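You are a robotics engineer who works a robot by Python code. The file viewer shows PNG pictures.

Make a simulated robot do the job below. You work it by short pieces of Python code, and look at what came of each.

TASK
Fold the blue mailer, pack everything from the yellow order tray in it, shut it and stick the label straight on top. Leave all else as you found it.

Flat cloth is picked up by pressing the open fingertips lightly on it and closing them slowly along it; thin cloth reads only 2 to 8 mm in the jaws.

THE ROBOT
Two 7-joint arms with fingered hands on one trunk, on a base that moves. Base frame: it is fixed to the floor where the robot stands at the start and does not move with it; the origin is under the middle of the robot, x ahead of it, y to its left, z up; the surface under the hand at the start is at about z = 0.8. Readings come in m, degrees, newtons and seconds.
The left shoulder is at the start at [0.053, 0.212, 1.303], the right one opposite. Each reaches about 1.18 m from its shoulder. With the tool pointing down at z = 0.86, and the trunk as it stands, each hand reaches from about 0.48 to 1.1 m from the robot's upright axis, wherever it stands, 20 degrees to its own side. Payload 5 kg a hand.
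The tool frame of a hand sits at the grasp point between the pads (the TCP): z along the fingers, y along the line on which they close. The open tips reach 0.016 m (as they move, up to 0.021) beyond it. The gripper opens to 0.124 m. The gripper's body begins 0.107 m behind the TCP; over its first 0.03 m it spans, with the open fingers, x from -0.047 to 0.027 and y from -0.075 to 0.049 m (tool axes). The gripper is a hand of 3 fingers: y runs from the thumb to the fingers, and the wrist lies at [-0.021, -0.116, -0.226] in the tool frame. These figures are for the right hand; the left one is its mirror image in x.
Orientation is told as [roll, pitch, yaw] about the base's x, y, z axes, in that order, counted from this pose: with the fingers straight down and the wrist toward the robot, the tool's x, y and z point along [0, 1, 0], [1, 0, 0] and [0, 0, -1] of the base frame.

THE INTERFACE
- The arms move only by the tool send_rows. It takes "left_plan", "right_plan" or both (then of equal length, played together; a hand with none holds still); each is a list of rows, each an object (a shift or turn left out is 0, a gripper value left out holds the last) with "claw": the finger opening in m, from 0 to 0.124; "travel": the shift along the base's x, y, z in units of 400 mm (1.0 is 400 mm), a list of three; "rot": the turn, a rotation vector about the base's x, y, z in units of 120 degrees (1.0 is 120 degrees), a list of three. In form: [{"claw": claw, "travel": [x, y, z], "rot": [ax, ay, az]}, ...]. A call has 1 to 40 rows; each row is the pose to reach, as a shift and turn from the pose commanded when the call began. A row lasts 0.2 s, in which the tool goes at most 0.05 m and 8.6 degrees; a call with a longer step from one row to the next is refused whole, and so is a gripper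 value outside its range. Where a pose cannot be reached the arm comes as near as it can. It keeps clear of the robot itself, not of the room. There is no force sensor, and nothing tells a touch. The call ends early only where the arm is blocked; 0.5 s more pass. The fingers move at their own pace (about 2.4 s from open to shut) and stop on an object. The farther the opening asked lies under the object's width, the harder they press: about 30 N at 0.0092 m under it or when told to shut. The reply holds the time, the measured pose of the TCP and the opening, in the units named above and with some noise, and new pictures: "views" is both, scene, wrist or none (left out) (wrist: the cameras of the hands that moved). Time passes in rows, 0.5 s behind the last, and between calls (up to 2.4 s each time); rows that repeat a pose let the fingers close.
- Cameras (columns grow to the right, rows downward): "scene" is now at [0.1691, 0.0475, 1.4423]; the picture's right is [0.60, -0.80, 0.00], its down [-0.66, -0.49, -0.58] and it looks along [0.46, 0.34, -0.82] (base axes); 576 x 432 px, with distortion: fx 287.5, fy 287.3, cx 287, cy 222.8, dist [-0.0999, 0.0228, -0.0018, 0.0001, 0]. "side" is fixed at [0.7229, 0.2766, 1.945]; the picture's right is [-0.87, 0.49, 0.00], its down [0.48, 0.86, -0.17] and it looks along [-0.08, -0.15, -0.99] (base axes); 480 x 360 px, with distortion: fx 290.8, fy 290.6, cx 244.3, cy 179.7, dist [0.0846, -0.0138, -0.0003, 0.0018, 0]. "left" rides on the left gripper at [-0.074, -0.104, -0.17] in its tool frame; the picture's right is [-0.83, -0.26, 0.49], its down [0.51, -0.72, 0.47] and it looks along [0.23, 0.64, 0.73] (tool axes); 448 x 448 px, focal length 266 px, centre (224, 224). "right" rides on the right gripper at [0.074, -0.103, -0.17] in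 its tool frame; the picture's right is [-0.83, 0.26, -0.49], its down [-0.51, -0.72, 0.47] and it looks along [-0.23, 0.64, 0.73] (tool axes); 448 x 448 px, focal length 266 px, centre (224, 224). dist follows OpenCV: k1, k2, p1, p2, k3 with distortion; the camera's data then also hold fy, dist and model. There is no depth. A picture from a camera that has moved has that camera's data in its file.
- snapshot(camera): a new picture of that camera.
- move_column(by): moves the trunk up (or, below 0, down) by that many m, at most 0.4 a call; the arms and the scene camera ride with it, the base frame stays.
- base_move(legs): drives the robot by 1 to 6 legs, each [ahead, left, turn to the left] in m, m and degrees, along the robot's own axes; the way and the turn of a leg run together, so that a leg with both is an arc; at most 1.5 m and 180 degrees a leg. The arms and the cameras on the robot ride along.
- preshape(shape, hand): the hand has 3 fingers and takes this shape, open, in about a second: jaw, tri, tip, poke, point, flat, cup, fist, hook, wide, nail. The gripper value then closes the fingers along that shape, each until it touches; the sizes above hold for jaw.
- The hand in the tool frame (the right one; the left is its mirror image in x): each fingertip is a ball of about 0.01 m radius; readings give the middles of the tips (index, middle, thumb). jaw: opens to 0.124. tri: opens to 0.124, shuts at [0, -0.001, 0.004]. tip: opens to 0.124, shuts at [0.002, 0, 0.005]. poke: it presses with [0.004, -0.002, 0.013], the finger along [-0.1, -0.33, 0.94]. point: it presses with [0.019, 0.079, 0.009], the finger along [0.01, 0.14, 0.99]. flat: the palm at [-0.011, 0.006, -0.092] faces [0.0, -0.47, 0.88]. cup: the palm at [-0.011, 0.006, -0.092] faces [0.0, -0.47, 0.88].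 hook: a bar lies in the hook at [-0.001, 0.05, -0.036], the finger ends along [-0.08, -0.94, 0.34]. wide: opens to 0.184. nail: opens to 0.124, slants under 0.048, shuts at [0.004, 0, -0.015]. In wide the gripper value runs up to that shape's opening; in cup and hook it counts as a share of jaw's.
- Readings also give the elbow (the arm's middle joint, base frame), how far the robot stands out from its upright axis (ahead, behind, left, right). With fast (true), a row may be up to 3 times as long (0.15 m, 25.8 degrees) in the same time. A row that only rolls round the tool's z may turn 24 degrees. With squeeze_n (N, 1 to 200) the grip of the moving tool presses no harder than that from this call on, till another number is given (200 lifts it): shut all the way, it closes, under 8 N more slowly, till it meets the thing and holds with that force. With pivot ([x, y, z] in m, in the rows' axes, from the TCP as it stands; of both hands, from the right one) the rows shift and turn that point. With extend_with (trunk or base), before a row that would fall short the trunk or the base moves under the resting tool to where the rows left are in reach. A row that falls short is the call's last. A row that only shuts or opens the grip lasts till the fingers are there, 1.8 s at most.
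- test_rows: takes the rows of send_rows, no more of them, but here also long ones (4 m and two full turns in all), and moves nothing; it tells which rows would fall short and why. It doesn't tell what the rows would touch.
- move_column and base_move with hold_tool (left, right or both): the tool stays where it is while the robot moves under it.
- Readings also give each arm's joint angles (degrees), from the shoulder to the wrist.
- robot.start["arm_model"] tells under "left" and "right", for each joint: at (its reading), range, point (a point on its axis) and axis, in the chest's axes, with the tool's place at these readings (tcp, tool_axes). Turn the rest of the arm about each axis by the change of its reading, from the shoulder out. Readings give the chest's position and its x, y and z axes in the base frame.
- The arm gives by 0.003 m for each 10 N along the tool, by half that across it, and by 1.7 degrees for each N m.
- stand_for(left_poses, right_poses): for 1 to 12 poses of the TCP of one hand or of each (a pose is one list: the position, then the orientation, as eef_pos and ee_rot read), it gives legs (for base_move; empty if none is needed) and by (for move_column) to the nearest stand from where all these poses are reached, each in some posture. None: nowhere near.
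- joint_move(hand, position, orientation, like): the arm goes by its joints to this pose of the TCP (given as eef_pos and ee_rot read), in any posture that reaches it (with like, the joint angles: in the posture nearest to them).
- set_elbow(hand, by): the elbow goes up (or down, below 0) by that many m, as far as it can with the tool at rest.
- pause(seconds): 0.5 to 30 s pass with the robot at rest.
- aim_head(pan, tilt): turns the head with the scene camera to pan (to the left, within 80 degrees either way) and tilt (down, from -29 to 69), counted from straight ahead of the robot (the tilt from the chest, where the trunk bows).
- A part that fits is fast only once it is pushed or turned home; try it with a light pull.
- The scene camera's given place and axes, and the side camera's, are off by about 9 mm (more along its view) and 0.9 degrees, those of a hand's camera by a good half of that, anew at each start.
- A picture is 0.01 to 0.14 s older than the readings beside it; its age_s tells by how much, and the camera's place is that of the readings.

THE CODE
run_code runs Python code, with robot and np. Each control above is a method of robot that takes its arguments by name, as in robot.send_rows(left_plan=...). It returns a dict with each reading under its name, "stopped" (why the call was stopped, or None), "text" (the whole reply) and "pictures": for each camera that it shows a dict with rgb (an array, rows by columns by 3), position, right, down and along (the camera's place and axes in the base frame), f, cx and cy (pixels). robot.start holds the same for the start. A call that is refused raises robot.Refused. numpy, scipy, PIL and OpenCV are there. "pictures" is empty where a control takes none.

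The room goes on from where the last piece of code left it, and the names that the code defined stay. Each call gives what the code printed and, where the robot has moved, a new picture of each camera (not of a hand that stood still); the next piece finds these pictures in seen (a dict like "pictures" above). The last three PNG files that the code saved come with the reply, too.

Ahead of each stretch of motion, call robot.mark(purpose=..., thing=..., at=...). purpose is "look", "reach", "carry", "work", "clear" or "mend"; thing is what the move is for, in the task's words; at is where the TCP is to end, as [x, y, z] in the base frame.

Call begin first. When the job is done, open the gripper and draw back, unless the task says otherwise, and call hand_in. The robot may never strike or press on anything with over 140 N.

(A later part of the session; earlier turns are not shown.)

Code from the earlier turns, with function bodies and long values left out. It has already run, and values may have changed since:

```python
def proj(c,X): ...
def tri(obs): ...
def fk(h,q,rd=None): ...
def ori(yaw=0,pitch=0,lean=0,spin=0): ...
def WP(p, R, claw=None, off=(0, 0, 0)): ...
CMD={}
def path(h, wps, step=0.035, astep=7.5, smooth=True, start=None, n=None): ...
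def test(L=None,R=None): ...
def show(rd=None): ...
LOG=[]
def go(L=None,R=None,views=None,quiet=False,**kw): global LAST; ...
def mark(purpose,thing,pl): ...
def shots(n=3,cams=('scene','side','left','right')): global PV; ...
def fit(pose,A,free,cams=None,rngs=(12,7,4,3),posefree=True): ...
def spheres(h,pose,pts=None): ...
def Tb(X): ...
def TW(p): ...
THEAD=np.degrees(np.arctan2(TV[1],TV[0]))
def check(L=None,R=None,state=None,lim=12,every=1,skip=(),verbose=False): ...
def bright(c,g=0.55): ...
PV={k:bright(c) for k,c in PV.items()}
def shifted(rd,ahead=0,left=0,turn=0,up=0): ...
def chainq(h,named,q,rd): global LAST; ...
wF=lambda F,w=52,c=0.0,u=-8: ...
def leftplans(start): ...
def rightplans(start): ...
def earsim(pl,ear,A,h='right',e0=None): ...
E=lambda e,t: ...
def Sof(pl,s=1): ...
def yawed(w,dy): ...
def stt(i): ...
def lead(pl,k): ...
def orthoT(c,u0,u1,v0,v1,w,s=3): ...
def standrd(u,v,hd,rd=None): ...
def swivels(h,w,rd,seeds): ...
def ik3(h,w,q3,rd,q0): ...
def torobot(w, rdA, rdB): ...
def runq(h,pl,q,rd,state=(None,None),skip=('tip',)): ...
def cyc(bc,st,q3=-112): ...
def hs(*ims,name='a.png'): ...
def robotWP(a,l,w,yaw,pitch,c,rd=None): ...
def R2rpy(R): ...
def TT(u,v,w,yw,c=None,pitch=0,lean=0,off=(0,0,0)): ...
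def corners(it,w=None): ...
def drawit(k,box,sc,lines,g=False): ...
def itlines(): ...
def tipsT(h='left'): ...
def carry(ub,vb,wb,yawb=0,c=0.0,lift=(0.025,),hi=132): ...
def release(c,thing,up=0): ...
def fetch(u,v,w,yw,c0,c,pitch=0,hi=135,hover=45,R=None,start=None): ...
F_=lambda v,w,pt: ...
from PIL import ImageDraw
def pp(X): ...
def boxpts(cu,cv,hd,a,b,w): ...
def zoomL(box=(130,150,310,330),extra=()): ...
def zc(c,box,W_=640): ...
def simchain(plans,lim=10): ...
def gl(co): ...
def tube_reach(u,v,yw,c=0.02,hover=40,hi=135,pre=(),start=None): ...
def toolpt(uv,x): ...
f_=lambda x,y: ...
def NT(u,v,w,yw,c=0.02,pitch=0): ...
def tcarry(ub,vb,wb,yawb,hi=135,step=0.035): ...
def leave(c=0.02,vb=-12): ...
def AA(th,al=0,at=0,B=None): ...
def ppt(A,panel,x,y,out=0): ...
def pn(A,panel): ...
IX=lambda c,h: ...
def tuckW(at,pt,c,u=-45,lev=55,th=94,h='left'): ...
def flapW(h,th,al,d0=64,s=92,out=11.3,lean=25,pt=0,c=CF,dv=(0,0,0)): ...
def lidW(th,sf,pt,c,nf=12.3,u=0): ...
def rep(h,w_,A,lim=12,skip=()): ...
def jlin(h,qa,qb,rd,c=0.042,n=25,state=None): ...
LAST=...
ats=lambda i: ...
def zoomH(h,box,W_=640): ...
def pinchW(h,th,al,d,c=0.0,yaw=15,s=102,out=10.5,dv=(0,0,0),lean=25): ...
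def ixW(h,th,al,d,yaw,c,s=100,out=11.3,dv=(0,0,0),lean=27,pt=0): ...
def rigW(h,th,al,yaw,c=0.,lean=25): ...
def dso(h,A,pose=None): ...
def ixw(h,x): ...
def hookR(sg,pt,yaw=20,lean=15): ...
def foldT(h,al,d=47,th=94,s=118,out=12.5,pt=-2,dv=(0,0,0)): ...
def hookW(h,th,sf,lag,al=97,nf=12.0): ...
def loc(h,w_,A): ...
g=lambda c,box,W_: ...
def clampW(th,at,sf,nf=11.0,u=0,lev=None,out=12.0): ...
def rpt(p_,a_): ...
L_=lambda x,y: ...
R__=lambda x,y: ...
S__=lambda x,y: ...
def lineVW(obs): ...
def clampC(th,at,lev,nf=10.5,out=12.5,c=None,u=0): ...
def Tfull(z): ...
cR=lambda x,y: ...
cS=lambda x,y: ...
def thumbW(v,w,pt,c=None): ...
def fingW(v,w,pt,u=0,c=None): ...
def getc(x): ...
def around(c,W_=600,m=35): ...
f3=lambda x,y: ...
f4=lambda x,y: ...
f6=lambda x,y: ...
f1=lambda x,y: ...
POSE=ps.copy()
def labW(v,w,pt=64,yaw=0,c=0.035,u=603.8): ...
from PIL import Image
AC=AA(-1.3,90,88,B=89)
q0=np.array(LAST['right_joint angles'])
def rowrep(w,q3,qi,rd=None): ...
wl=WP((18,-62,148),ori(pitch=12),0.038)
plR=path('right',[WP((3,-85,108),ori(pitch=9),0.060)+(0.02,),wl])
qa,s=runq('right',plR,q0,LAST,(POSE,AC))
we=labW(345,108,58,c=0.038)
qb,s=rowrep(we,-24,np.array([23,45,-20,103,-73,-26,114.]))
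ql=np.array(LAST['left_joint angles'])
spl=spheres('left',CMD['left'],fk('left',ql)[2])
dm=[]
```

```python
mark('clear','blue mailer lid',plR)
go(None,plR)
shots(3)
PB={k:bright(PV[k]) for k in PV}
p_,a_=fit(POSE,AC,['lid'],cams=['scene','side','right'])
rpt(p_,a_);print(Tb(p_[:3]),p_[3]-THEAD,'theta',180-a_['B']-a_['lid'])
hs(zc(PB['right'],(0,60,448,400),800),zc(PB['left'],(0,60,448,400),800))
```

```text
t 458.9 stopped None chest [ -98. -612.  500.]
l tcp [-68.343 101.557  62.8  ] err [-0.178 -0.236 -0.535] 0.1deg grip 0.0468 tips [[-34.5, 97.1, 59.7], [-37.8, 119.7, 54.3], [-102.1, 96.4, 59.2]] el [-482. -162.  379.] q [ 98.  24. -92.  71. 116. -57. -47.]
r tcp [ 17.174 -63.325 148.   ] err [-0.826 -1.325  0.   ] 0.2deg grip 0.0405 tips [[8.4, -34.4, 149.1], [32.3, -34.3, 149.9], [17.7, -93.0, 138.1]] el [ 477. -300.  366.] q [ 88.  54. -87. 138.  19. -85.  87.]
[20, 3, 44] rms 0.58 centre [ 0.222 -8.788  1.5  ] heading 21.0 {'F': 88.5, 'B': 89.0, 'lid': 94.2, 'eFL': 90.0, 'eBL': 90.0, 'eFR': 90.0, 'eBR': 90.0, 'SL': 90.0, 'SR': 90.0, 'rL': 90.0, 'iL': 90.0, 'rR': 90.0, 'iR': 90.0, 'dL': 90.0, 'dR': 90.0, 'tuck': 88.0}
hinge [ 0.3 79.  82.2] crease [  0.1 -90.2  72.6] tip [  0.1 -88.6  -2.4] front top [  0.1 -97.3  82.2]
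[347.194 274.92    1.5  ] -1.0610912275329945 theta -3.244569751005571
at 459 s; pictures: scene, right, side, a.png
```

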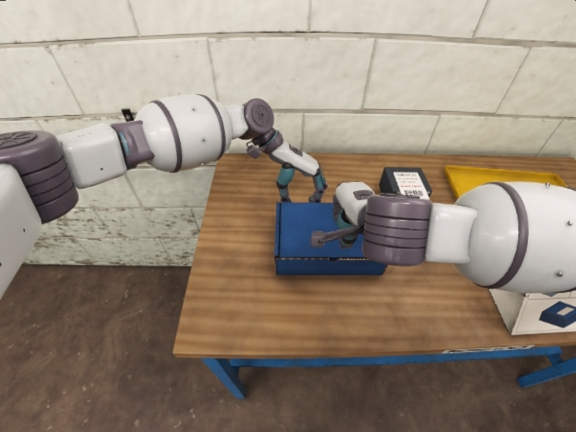

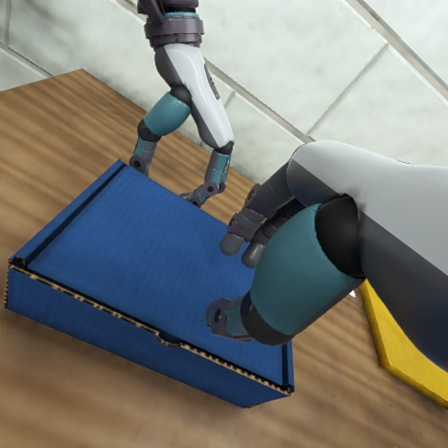

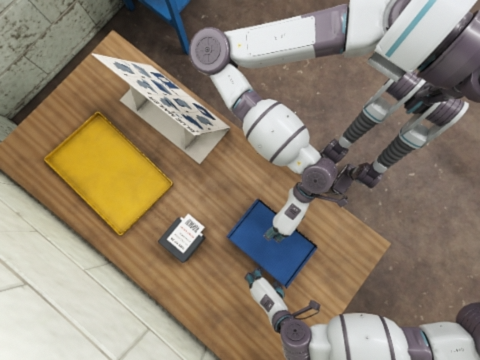

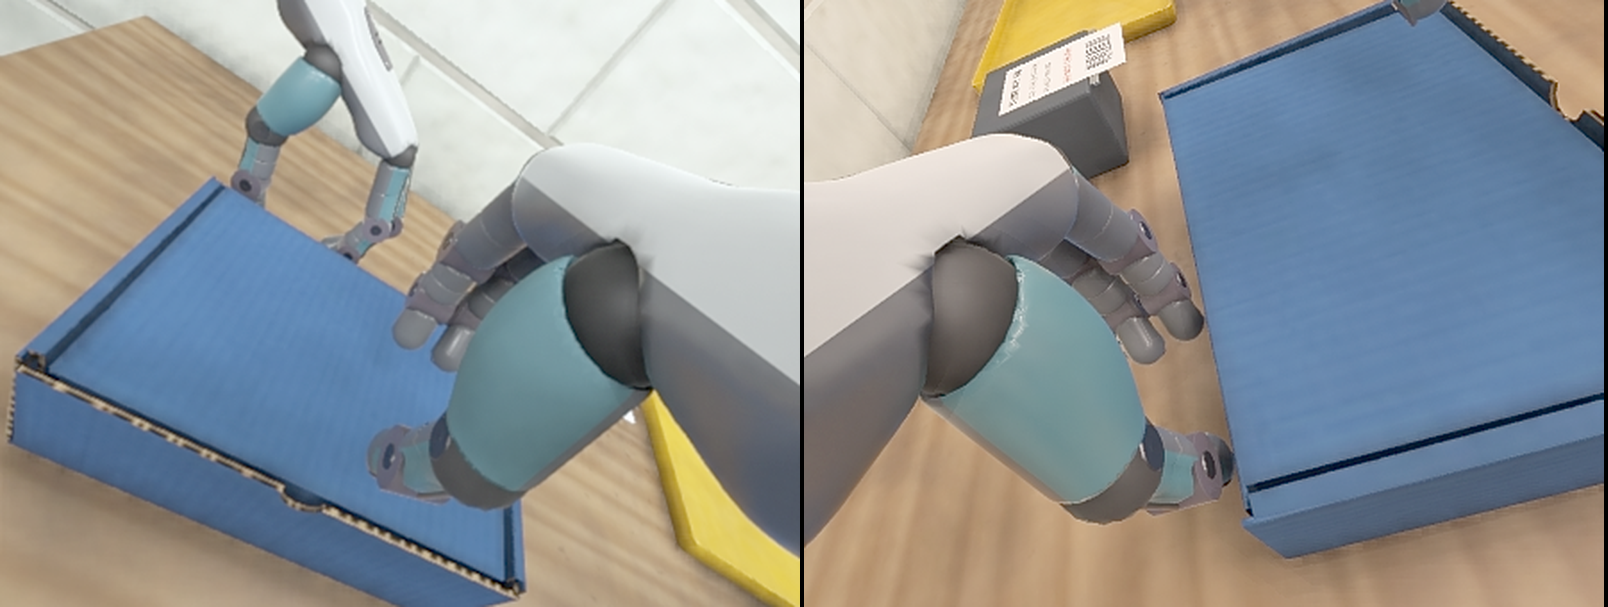

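```python
mark('reach','label',[labW(401,76.5,60)])
rd=robot.joint_move(hand='right',position=[float(v) for v in we[0]],orientation=[float(v) for v in R2rpy(we[1])],like=[float(v) for v in qb])
LAST=rd;LOG.append(rd);print(rd['stopped']);CMD['right']=(we[0],we[1],0.038);show()
print(Tb(LAST['right_elbow']),tipsT('right'))
shots(3);PB={k:bright(PV[k]) for k in PV}
Image.fromarray(zc(PB['right'],(0,0,448,448),900)).save('a.png')
```

```text
None
t 463.6 stopped None chest [ -98. -612.  500.]
l tcp [-68.494 101.722  62.7  ] err [-0.329 -0.071 -0.635] 0.1deg grip 0.0468 tips [[-34.7, 97.2, 59.6], [-38.0, 119.9, 54.2], [-102.2, 96.5, 59.1]] el [-482. -162.  379.] q [ 98.  24. -92.  71. 116. -57. -47.]
r tcp [255.121  62.02  109.2  ] err [ 0.974 -0.243 -0.92 ] 0.1deg grip 0.0382 tips [[245.9, 81.2, 130.7], [269.8, 81.1, 131.4], [255.4, 48.4, 82.4]] el [ 495. -574.  195.] q [ 17.  54. -20. 114. -62. -33. 108.]
[ 831.719 -298.883  194.7  ] [[594.4, 360.7, 130.7], [618.3, 360.2, 131.4], [603.3, 327.7, 82.4]]
at 464 s; pictures: scene, right, side, a.png
```

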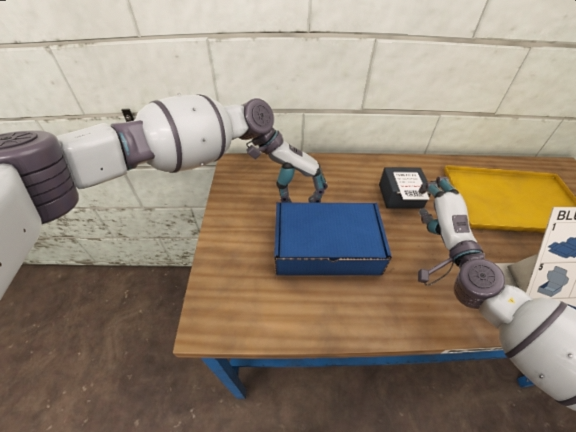

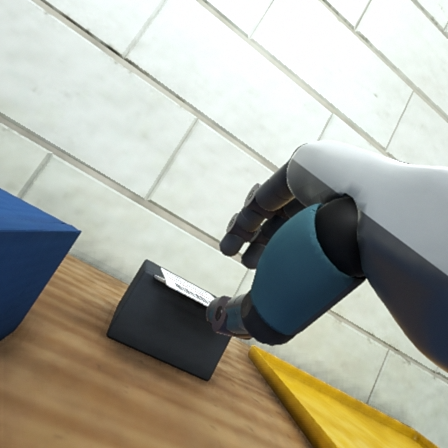

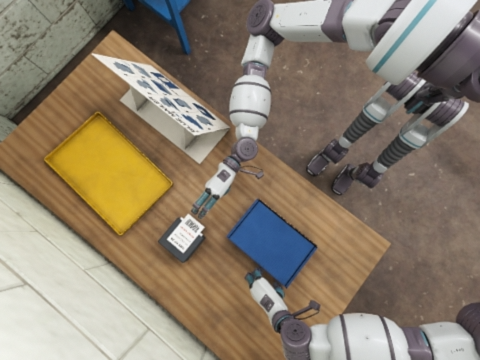

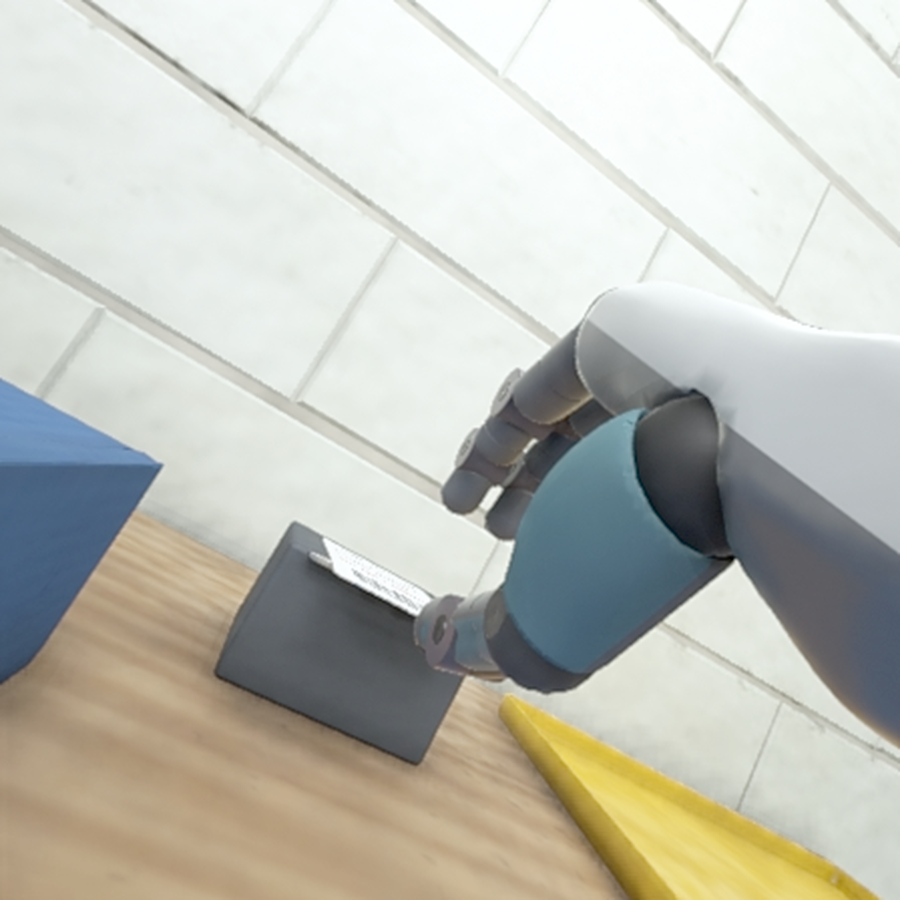

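```python
shots(6);PB={k:bright(PV[k]) for k in PV}
Lc=np.array([[566,387,76.5],[641.5,387.4,76.5],[641,500.7,76.5],[565.5,500.3,76.5]])
def ovl(k,box,pts,W_=800,src=None):
    c=(src or PB)[k];sc=W_/(box[2]-box[0]);im=Image.fromarray(zc(c,box,W_));d=ImageDraw.Draw(im)
    for t in pts:
        x,y=((proj(c,t[None])+0.5-np.array(box[:2]))*sc)[0];d.ellipse([x-3,y-3,x+3,y+3],outline=(255,0,0))
    return np.array(im)
for k in PV: print(k,proj(PV[k],TW(Lc)).round(1).tolist())
hs(ovl('right',(135,245,235,325),TW(Lc),800,PV),ovl('scene',(375,160,445,216),TW(Lc),800,PV),name='a.png')
hs(ovl('left',(60,50,200,160),TW(Lc),800,PV),ovl('side',(150,205,220,265),TW(Lc),800,PV),name='b.png')
hs(np.array(orthoT(PV['scene'],180,700,160,540,81,2)),name='c.png')
```

```text
scene [[402.8, 198.1], [428.8, 198.0], [416.6, 171.9], [392.6, 171.7]]
side [[204.0, 226.9], [187.8, 213.6], [166.7, 239.1], [183.0, 252.8]]
left [[177.2, 93.6], [173.9, 72.0], [111.3, 99.9], [106.8, 124.1]]
right [[165.7, 282.6], [233.6, 318.2], [207.5, 292.3], [159.3, 266.4]]
at 464 s; pictures: a.png, b.png, c.png
```

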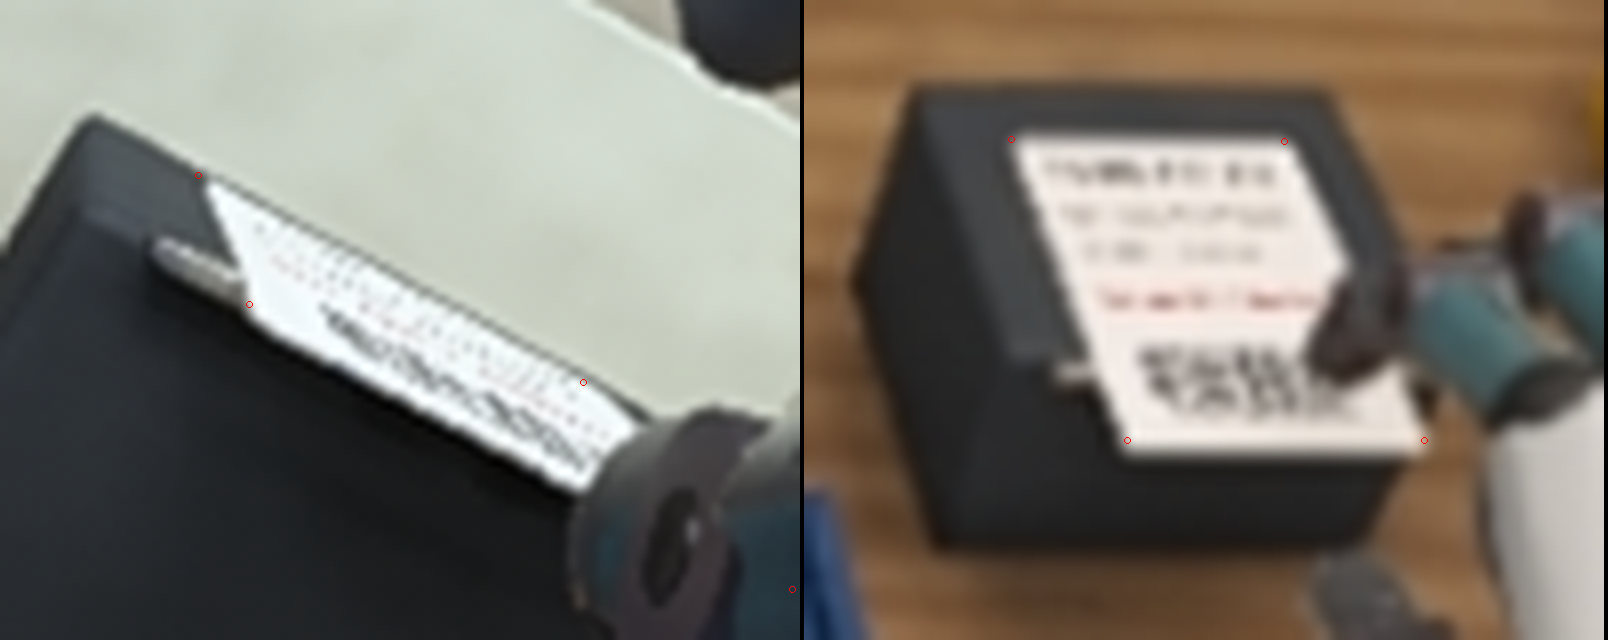

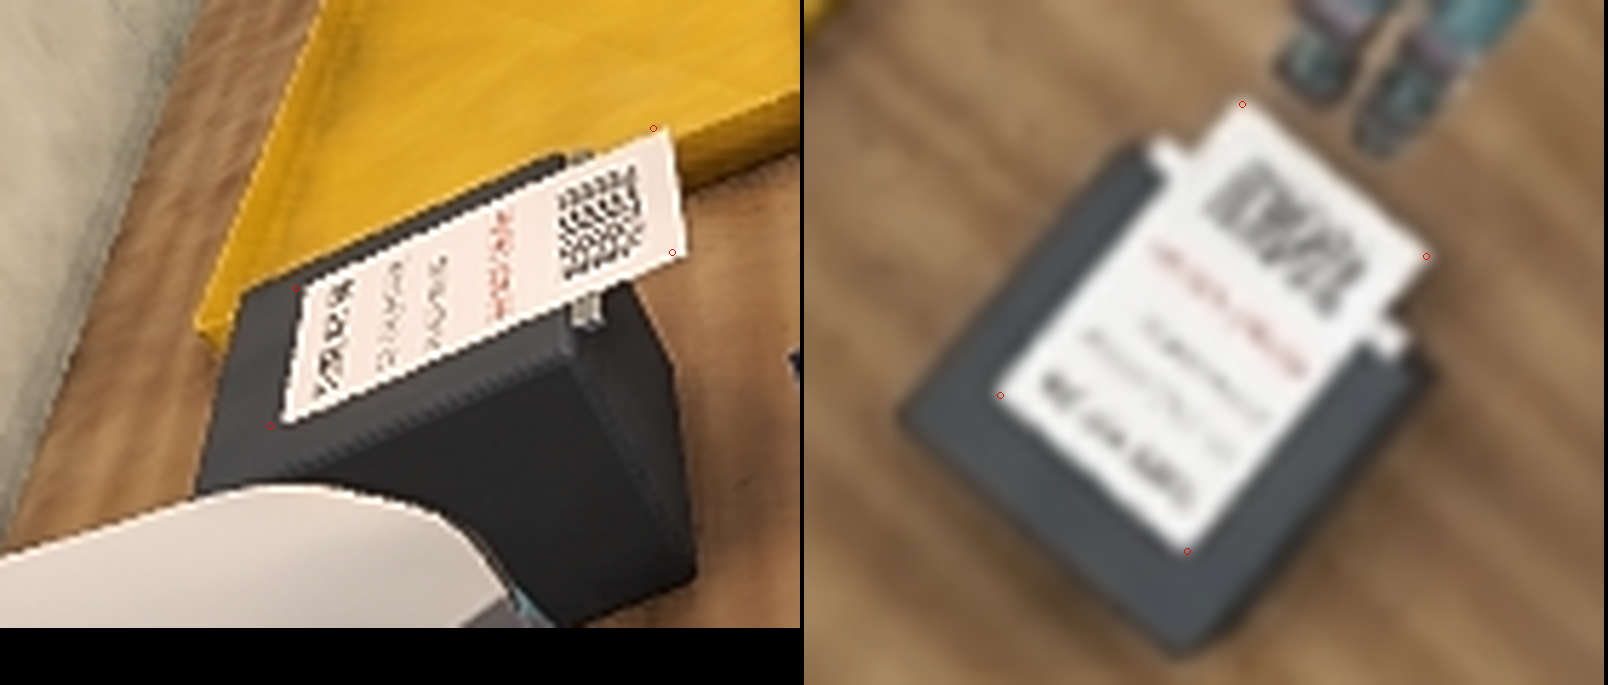

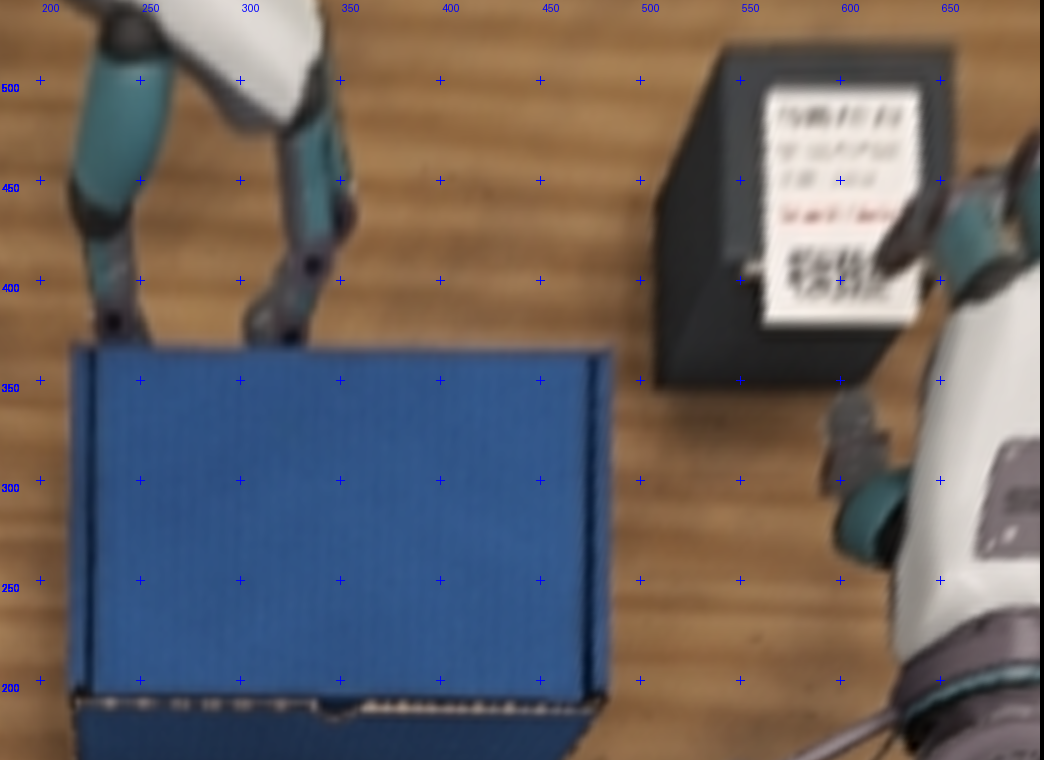

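```python
X,e=tri([(PV['right'],(165.4,284.3)),(PV['left'],(179.9,94.5)),(PV['scene'],(402.6,199.6))]);print(Tb(X),e)
X,e=tri([(PV['right'],(160.4,267.2)),(PV['left'],(108.8,123.5)),(PV['scene'],(392.5,171.3))]);print(Tb(X),e)
plR=path('right',[labW(366,80,60,c=0.036,u=604)+(0.018,),labW(400,76,60,c=0.030,u=604)+(0.012,)])
check(None,plR,state=(POSE,AC),lim=-4,verbose=2)
print(runq('right',plR,np.array(LAST['right_joint angles']),LAST,(POSE,AC)))
t=test(None,plR)
mark('reach','label',plR)
go(None,plR)
print(Tb(LAST['right_elbow']),tipsT('right'))
shots(3);PB={k:bright(PV[k]) for k in PV}
hs(zc(PB['right'],(120,170,320,370),800),zc(PB['left'],(80,20,260,200),800))
```

```text
[565.455 383.645  74.633] [1.2281909121961856, 0.3914381170556662, 0.25729553961888113]
[566.089 498.958  76.695] [0.8384521811266751, 1.251368347177528, 0.7721805284599667]
0  r q[ 18  51 -21 110 -67 -31 112] el[ 812 -296  178]
2  r q[ 20  48 -21 106 -72 -29 115] el[ 795 -283  161]
4  r q[ 24  46 -22 103 -72 -28 115] el[ 786 -264  153]
(array([ 23.555,  46.224, -22.144, 103.13 , -72.134, -27.531, 114.59 ]), "margin 33(j4) |q6|min 27 el_w 153..178 {'card': (29, 'fore0.4'), 'disp': (11, 'ixtip'), 'lid': (36, 'cam'), 'tuck': (40, 'cam'), 'dR': (37, 'cam')} ")
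every row is in reach
right fingertips at the last pose, as now bent (base frame): [[0.884, 0.184, 0.901], [0.893, 0.162, 0.901], [0.859, 0.164, 0.851]]
t 465.1 stopped None chest [ -98. -612.  501.]
l tcp [-68.458 101.815  62.3  ] err [-0.293  0.023 -1.035] 0.2deg grip 0.0468 tips [[-34.6, 97.3, 59.2], [-37.9, 120.0, 53.8], [-102.2, 96.6, 58.8]] el [-482. -162.  379.] q [ 97.  24. -92.  71. 116. -57. -47.]
r tcp [253.295 115.22   77.1  ] err [-0.111 -1.966 -0.9  ] 0.2deg grip 0.0321 tips [[243.9, 130.2, 95.7], [268.2, 132.6, 96.3], [254.1, 105.4, 53.1]] el [ 447. -542.  152.] q [ 23.  46. -22. 103. -72. -27. 114.]
[ 784.899 -265.82   152.3  ] [[593.2, 409.8, 95.7], [617.6, 411.7, 96.3], [603.0, 384.8, 53.1]]
at 465 s; pictures: scene, right, side, a.png
```

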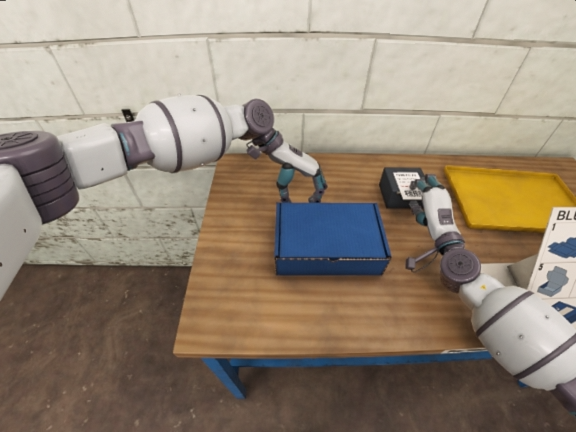

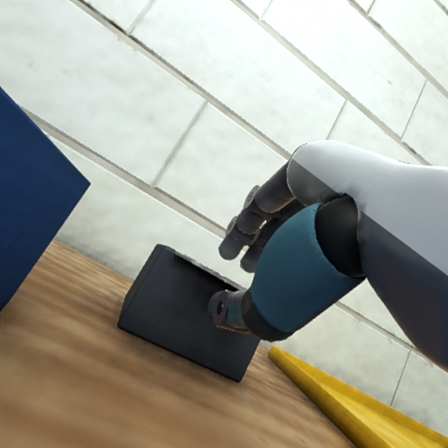

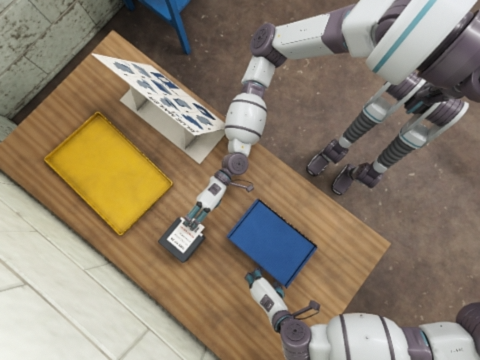

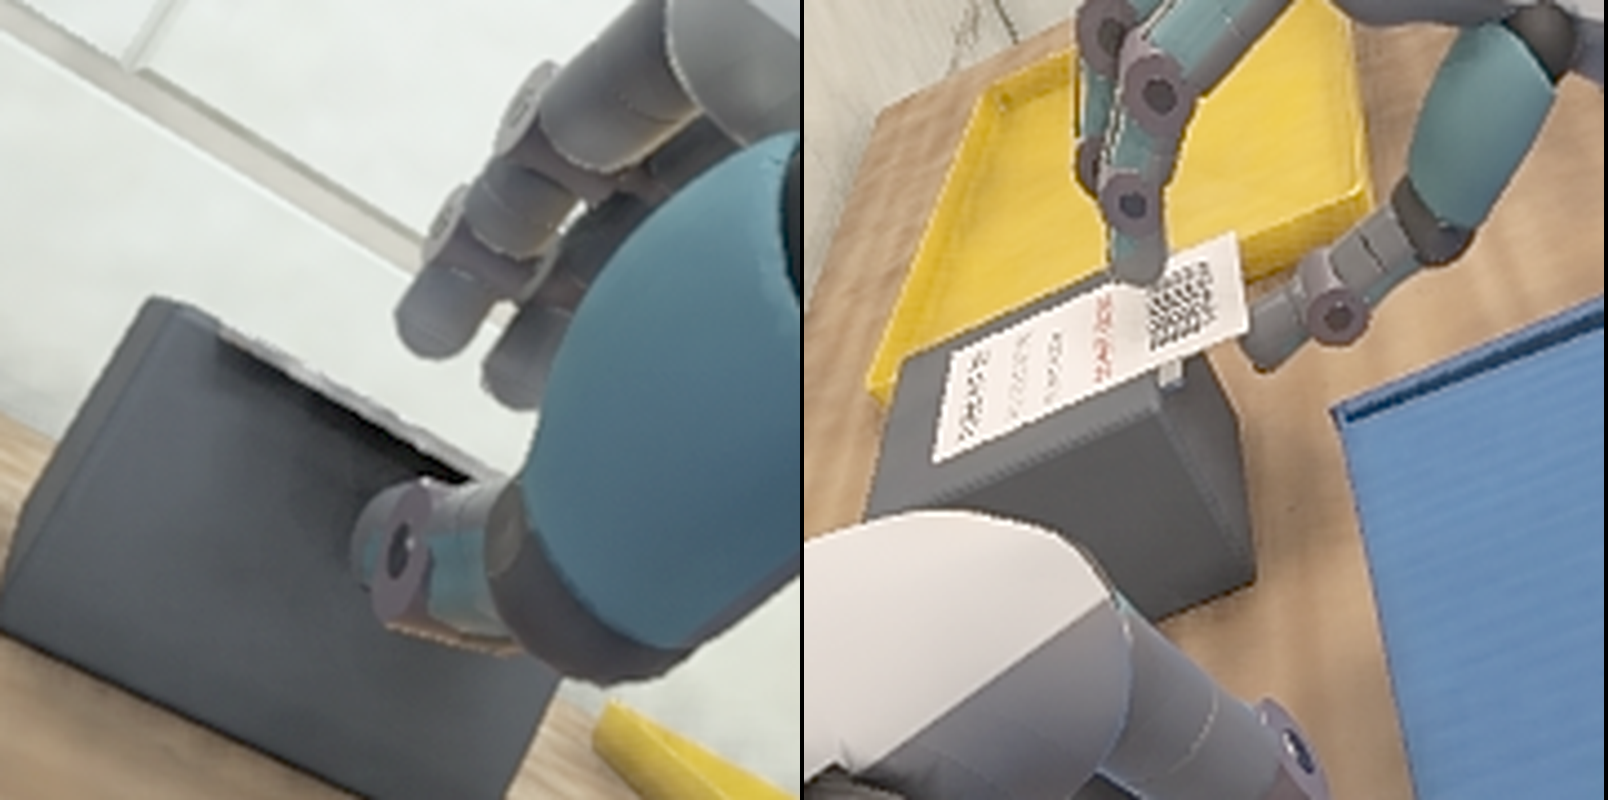

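```python
wg=labW(401.5,76.5,60,c=0.0,u=604)
mark('reach','label',[wg])
go(None,[(wg[0],wg[1],0.018),(wg[0],wg[1],0.0)],squeeze_n=7)
print(tipsT('right'))
shots(3);PB={k:bright(PV[k]) for k in PV}
hs(zc(PB['right'],(120,170,320,370),800),zc(PB['left'],(80,20,260,200),800))
```

```text
t 467.0 stopped None chest [ -98. -612.  501.]
l tcp [-68.565 101.535  62.3  ] err [-0.401 -0.257 -1.035] 0.2deg grip 0.0468 tips [[-34.7, 97.0, 59.2], [-38.1, 119.7, 53.8], [-102.3, 96.4, 58.8]] el [-482. -162.  379.] q [ 97.  24. -92.  71. 116. -57. -47.]
r tcp [253.18  119.657  78.8  ] err [-0.2    0.971  0.3  ] 0.2deg grip 0.0005 tips [[243.8, 129.0, 84.2], [268.7, 129.3, 85.5], [252.3, 118.1, 69.2]] el [ 447. -540.  153.] q [ 24.  46. -22. 103. -72. -27. 114.]
[[593.1, 408.5, 84.2], [618.0, 408.4, 85.5], [601.4, 397.5, 69.2]]
at 467 s; pictures: scene, right, side, a.png
```

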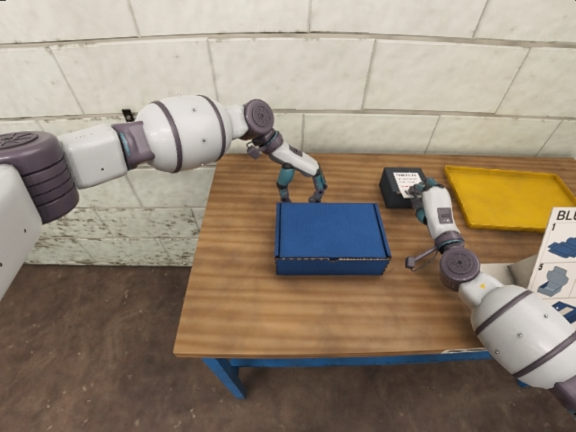

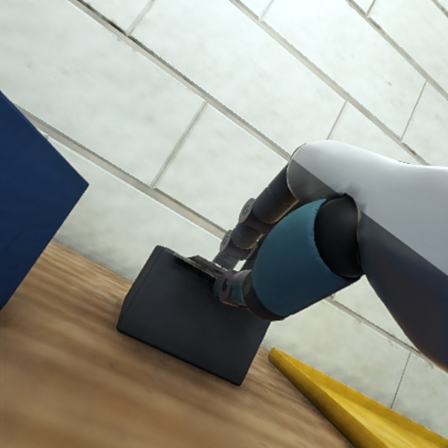

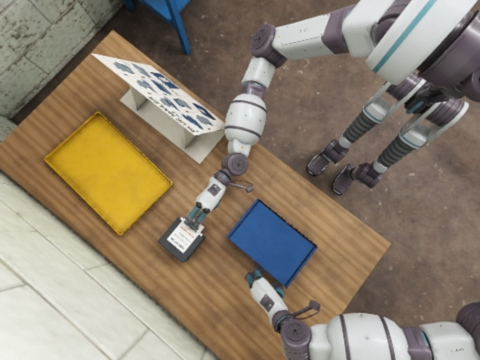

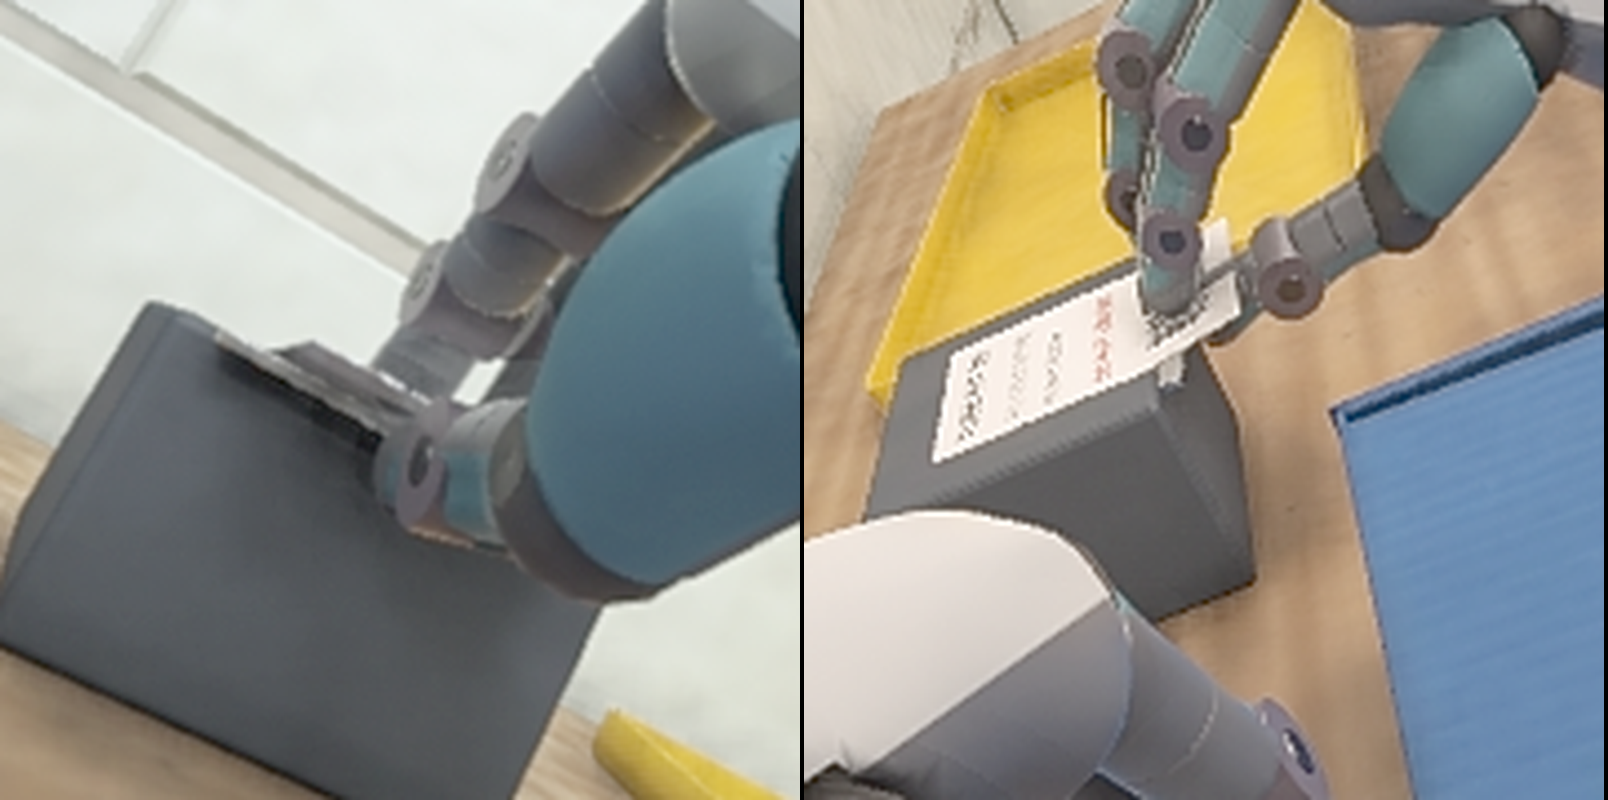

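```python
plR=path('right',[labW(408,106,60,c=0.0,u=604)+(0.0075,)])
print(len(plR),runq('right',plR,np.array(LAST['right_joint angles']),LAST,(POSE,AC))[1])
mark('carry','label',plR)
go(None,plR,squeeze_n=10)
print(tipsT('right'))
shots(3);PB={k:bright(PV[k]) for k in PV}
hs(zc(PB['right'],(120,170,320,370),800),zc(PB['left'],(70,0,260,190),800))
```

```text
5 margin 38(j4) |q6|min 27 el_w 153..164 {'card': (30, 'fore0.4'), 'disp': (1, 'thtip'), 'lid': (35, 'cam'), 'tuck': (40, 'cam'), 'dR': (36, 'cam')} 
t 468.5 stopped None chest [ -98. -612.  501.]
l tcp [-68.436 101.593  62.4  ] err [-0.271 -0.2   -0.935] 0.2deg grip 0.0468 tips [[-34.6, 97.1, 59.3], [-37.9, 119.7, 53.9], [-102.2, 96.4, 58.9]] el [-482. -162.  379.] q [ 97.  24. -92.  71. 116. -57. -47.]
r tcp [252.576 124.496 106.6  ] err [-0.692 -0.689 -1.4  ] 0.2deg grip 0.0004 tips [[243.9, 132.6, 111.7], [267.1, 133.4, 112.3], [252.0, 122.3, 98.1]] el [ 459. -528.  168.] q [ 25.  48. -22. 105. -65. -28. 109.]
[[593.3, 412.2, 111.7], [616.5, 412.5, 112.3], [601.2, 401.7, 98.1]]
at 468 s; pictures: scene, right, side, a.png
```

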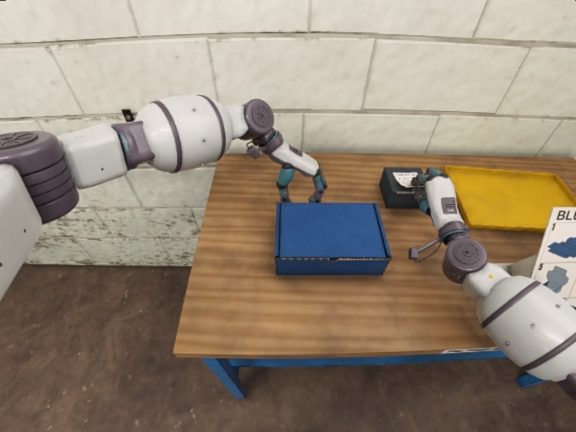

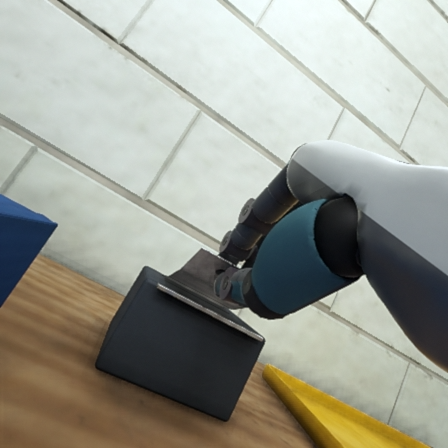

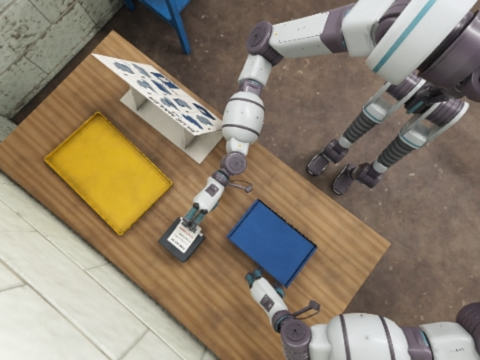

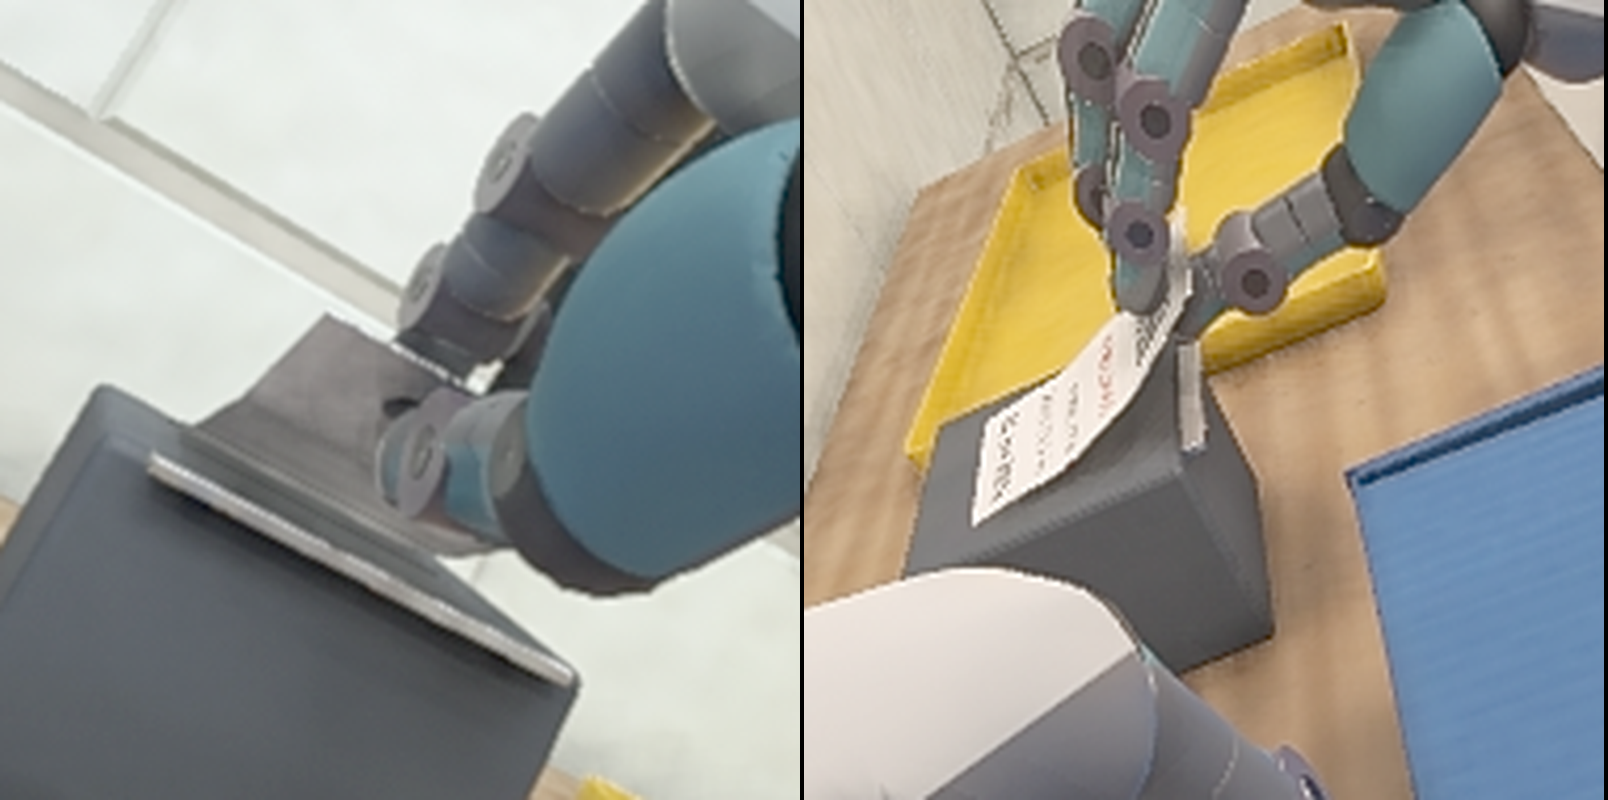

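```python
plR=path('right',[labW(417,135,61,c=0.0,u=604)+(0.009,),labW(418,160,63,c=0.0,u=604)+(0.010,),labW(408,185,66,c=0.0,u=604)+(0.013,)])
print(len(plR),runq('right',plR,np.array(LAST['right_joint angles']),LAST,(POSE,AC))[1])
mark('carry','label',plR)
go(None,plR)
print(tipsT('right'))
shots(3);PB={k:bright(PV[k]) for k in PV}
hs(zc(PB['right'],(100,200,320,420),800),zc(PB['left'],(40,0,260,220),800))
```

```text
8 margin 33(j4) |q6|min 27 el_w 166..177 {'card': (29, 'fore0.4'), 'disp': (19, 'thtip'), 'lid': (43, 'cam'), 'dR': (43, 'cam')} 
t 470.6 stopped None chest [ -98. -612.  501.]
l tcp [-68.285 101.428  62.3  ] err [-0.121 -0.365 -1.035] 0.2deg grip 0.0468 tips [[-34.5, 96.9, 59.2], [-37.8, 119.6, 53.8], [-102.0, 96.2, 58.8]] el [-480. -162.  376.] q [ 97.  24. -92.  71. 116. -57. -47.]
r tcp [252.131 125.846 186.5  ] err [-1.141  0.851 -0.127] 0.2deg grip 0.0004 tips [[243.5, 133.4, 192.5], [266.7, 134.1, 193.0], [251.6, 124.6, 177.9]] el [ 469. -526.  180.] q [ 26.  50. -20. 110. -65. -30. 108.]
[[592.9, 412.9, 192.5], [616.1, 413.2, 193.0], [600.8, 404.0, 177.9]]
at 471 s; pictures: scene, right, side, a.png
```

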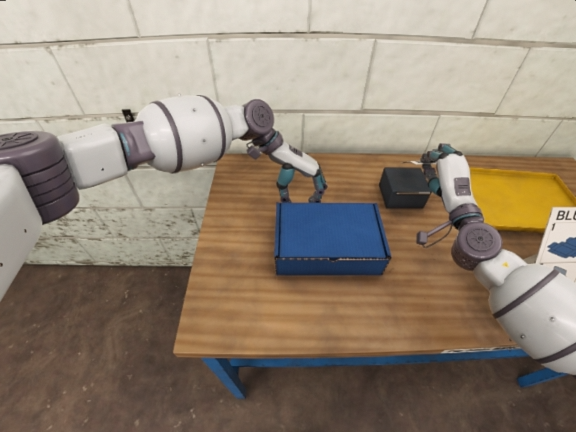

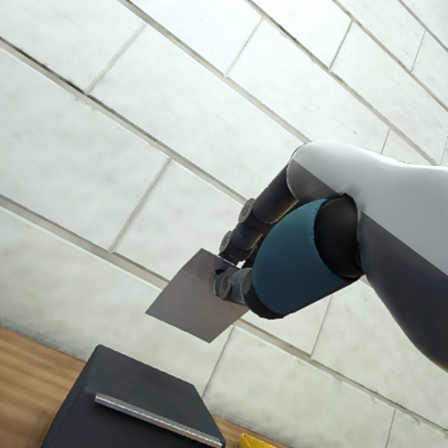

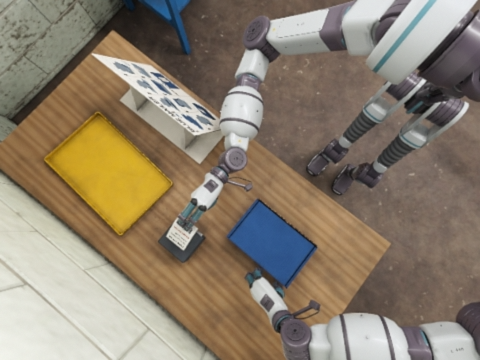

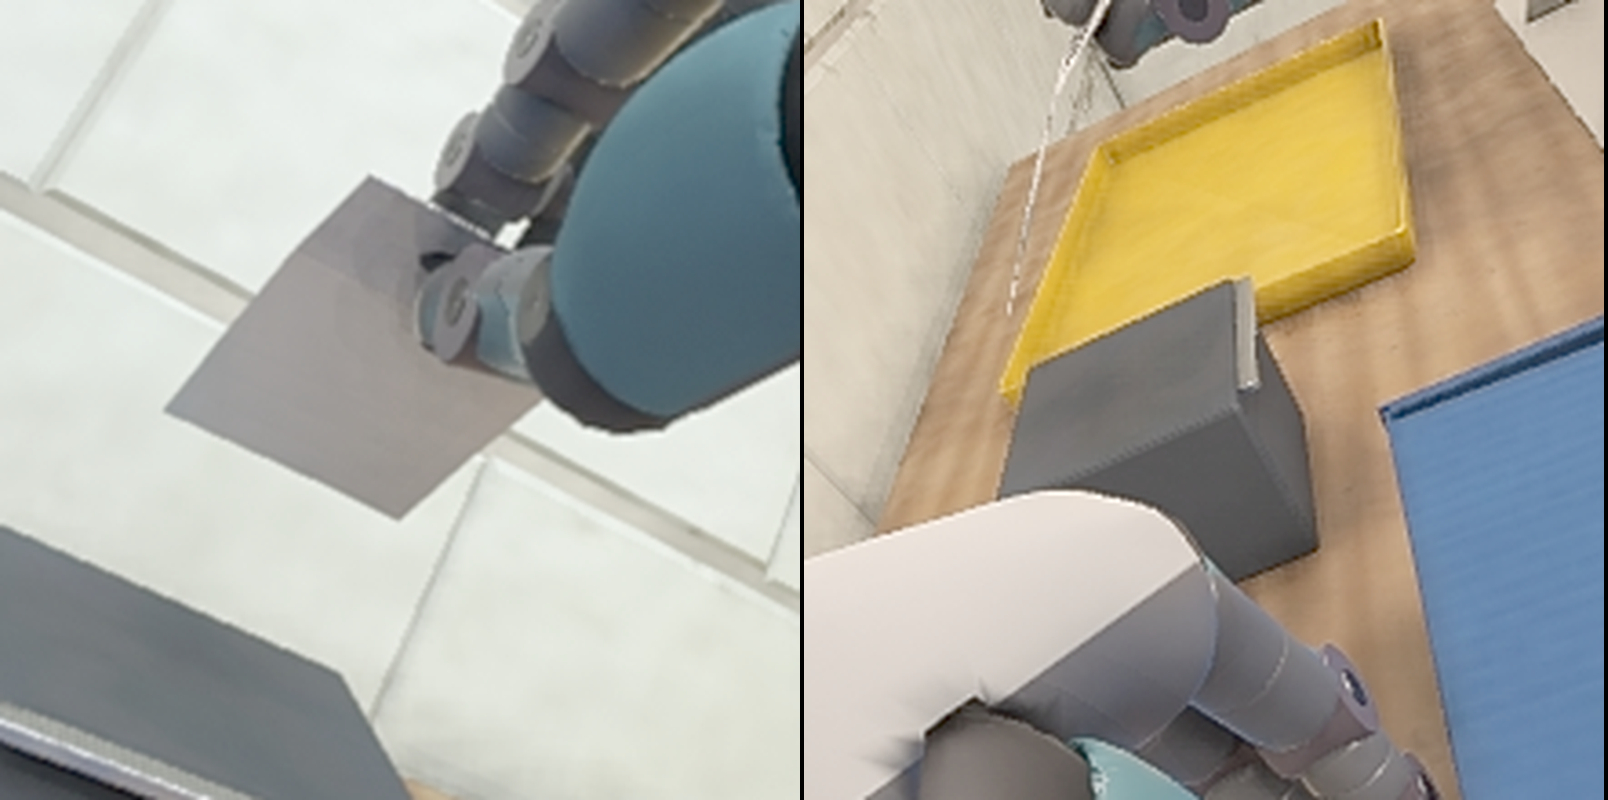

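```python
shots(6);PB={k:bright(PV[k]) for k in PV}
hs(zc(PV['side'],(150,200,215,265),780),zc(PV['scene'],(390,135,470,200),800),name='a.png')
hs(zc(PV['right'],(130,230,260,360),910),zc(PB['left'],(70,0,150,110),640),name='b.png')
```

```text
at 471 s; pictures: a.png, b.png
```

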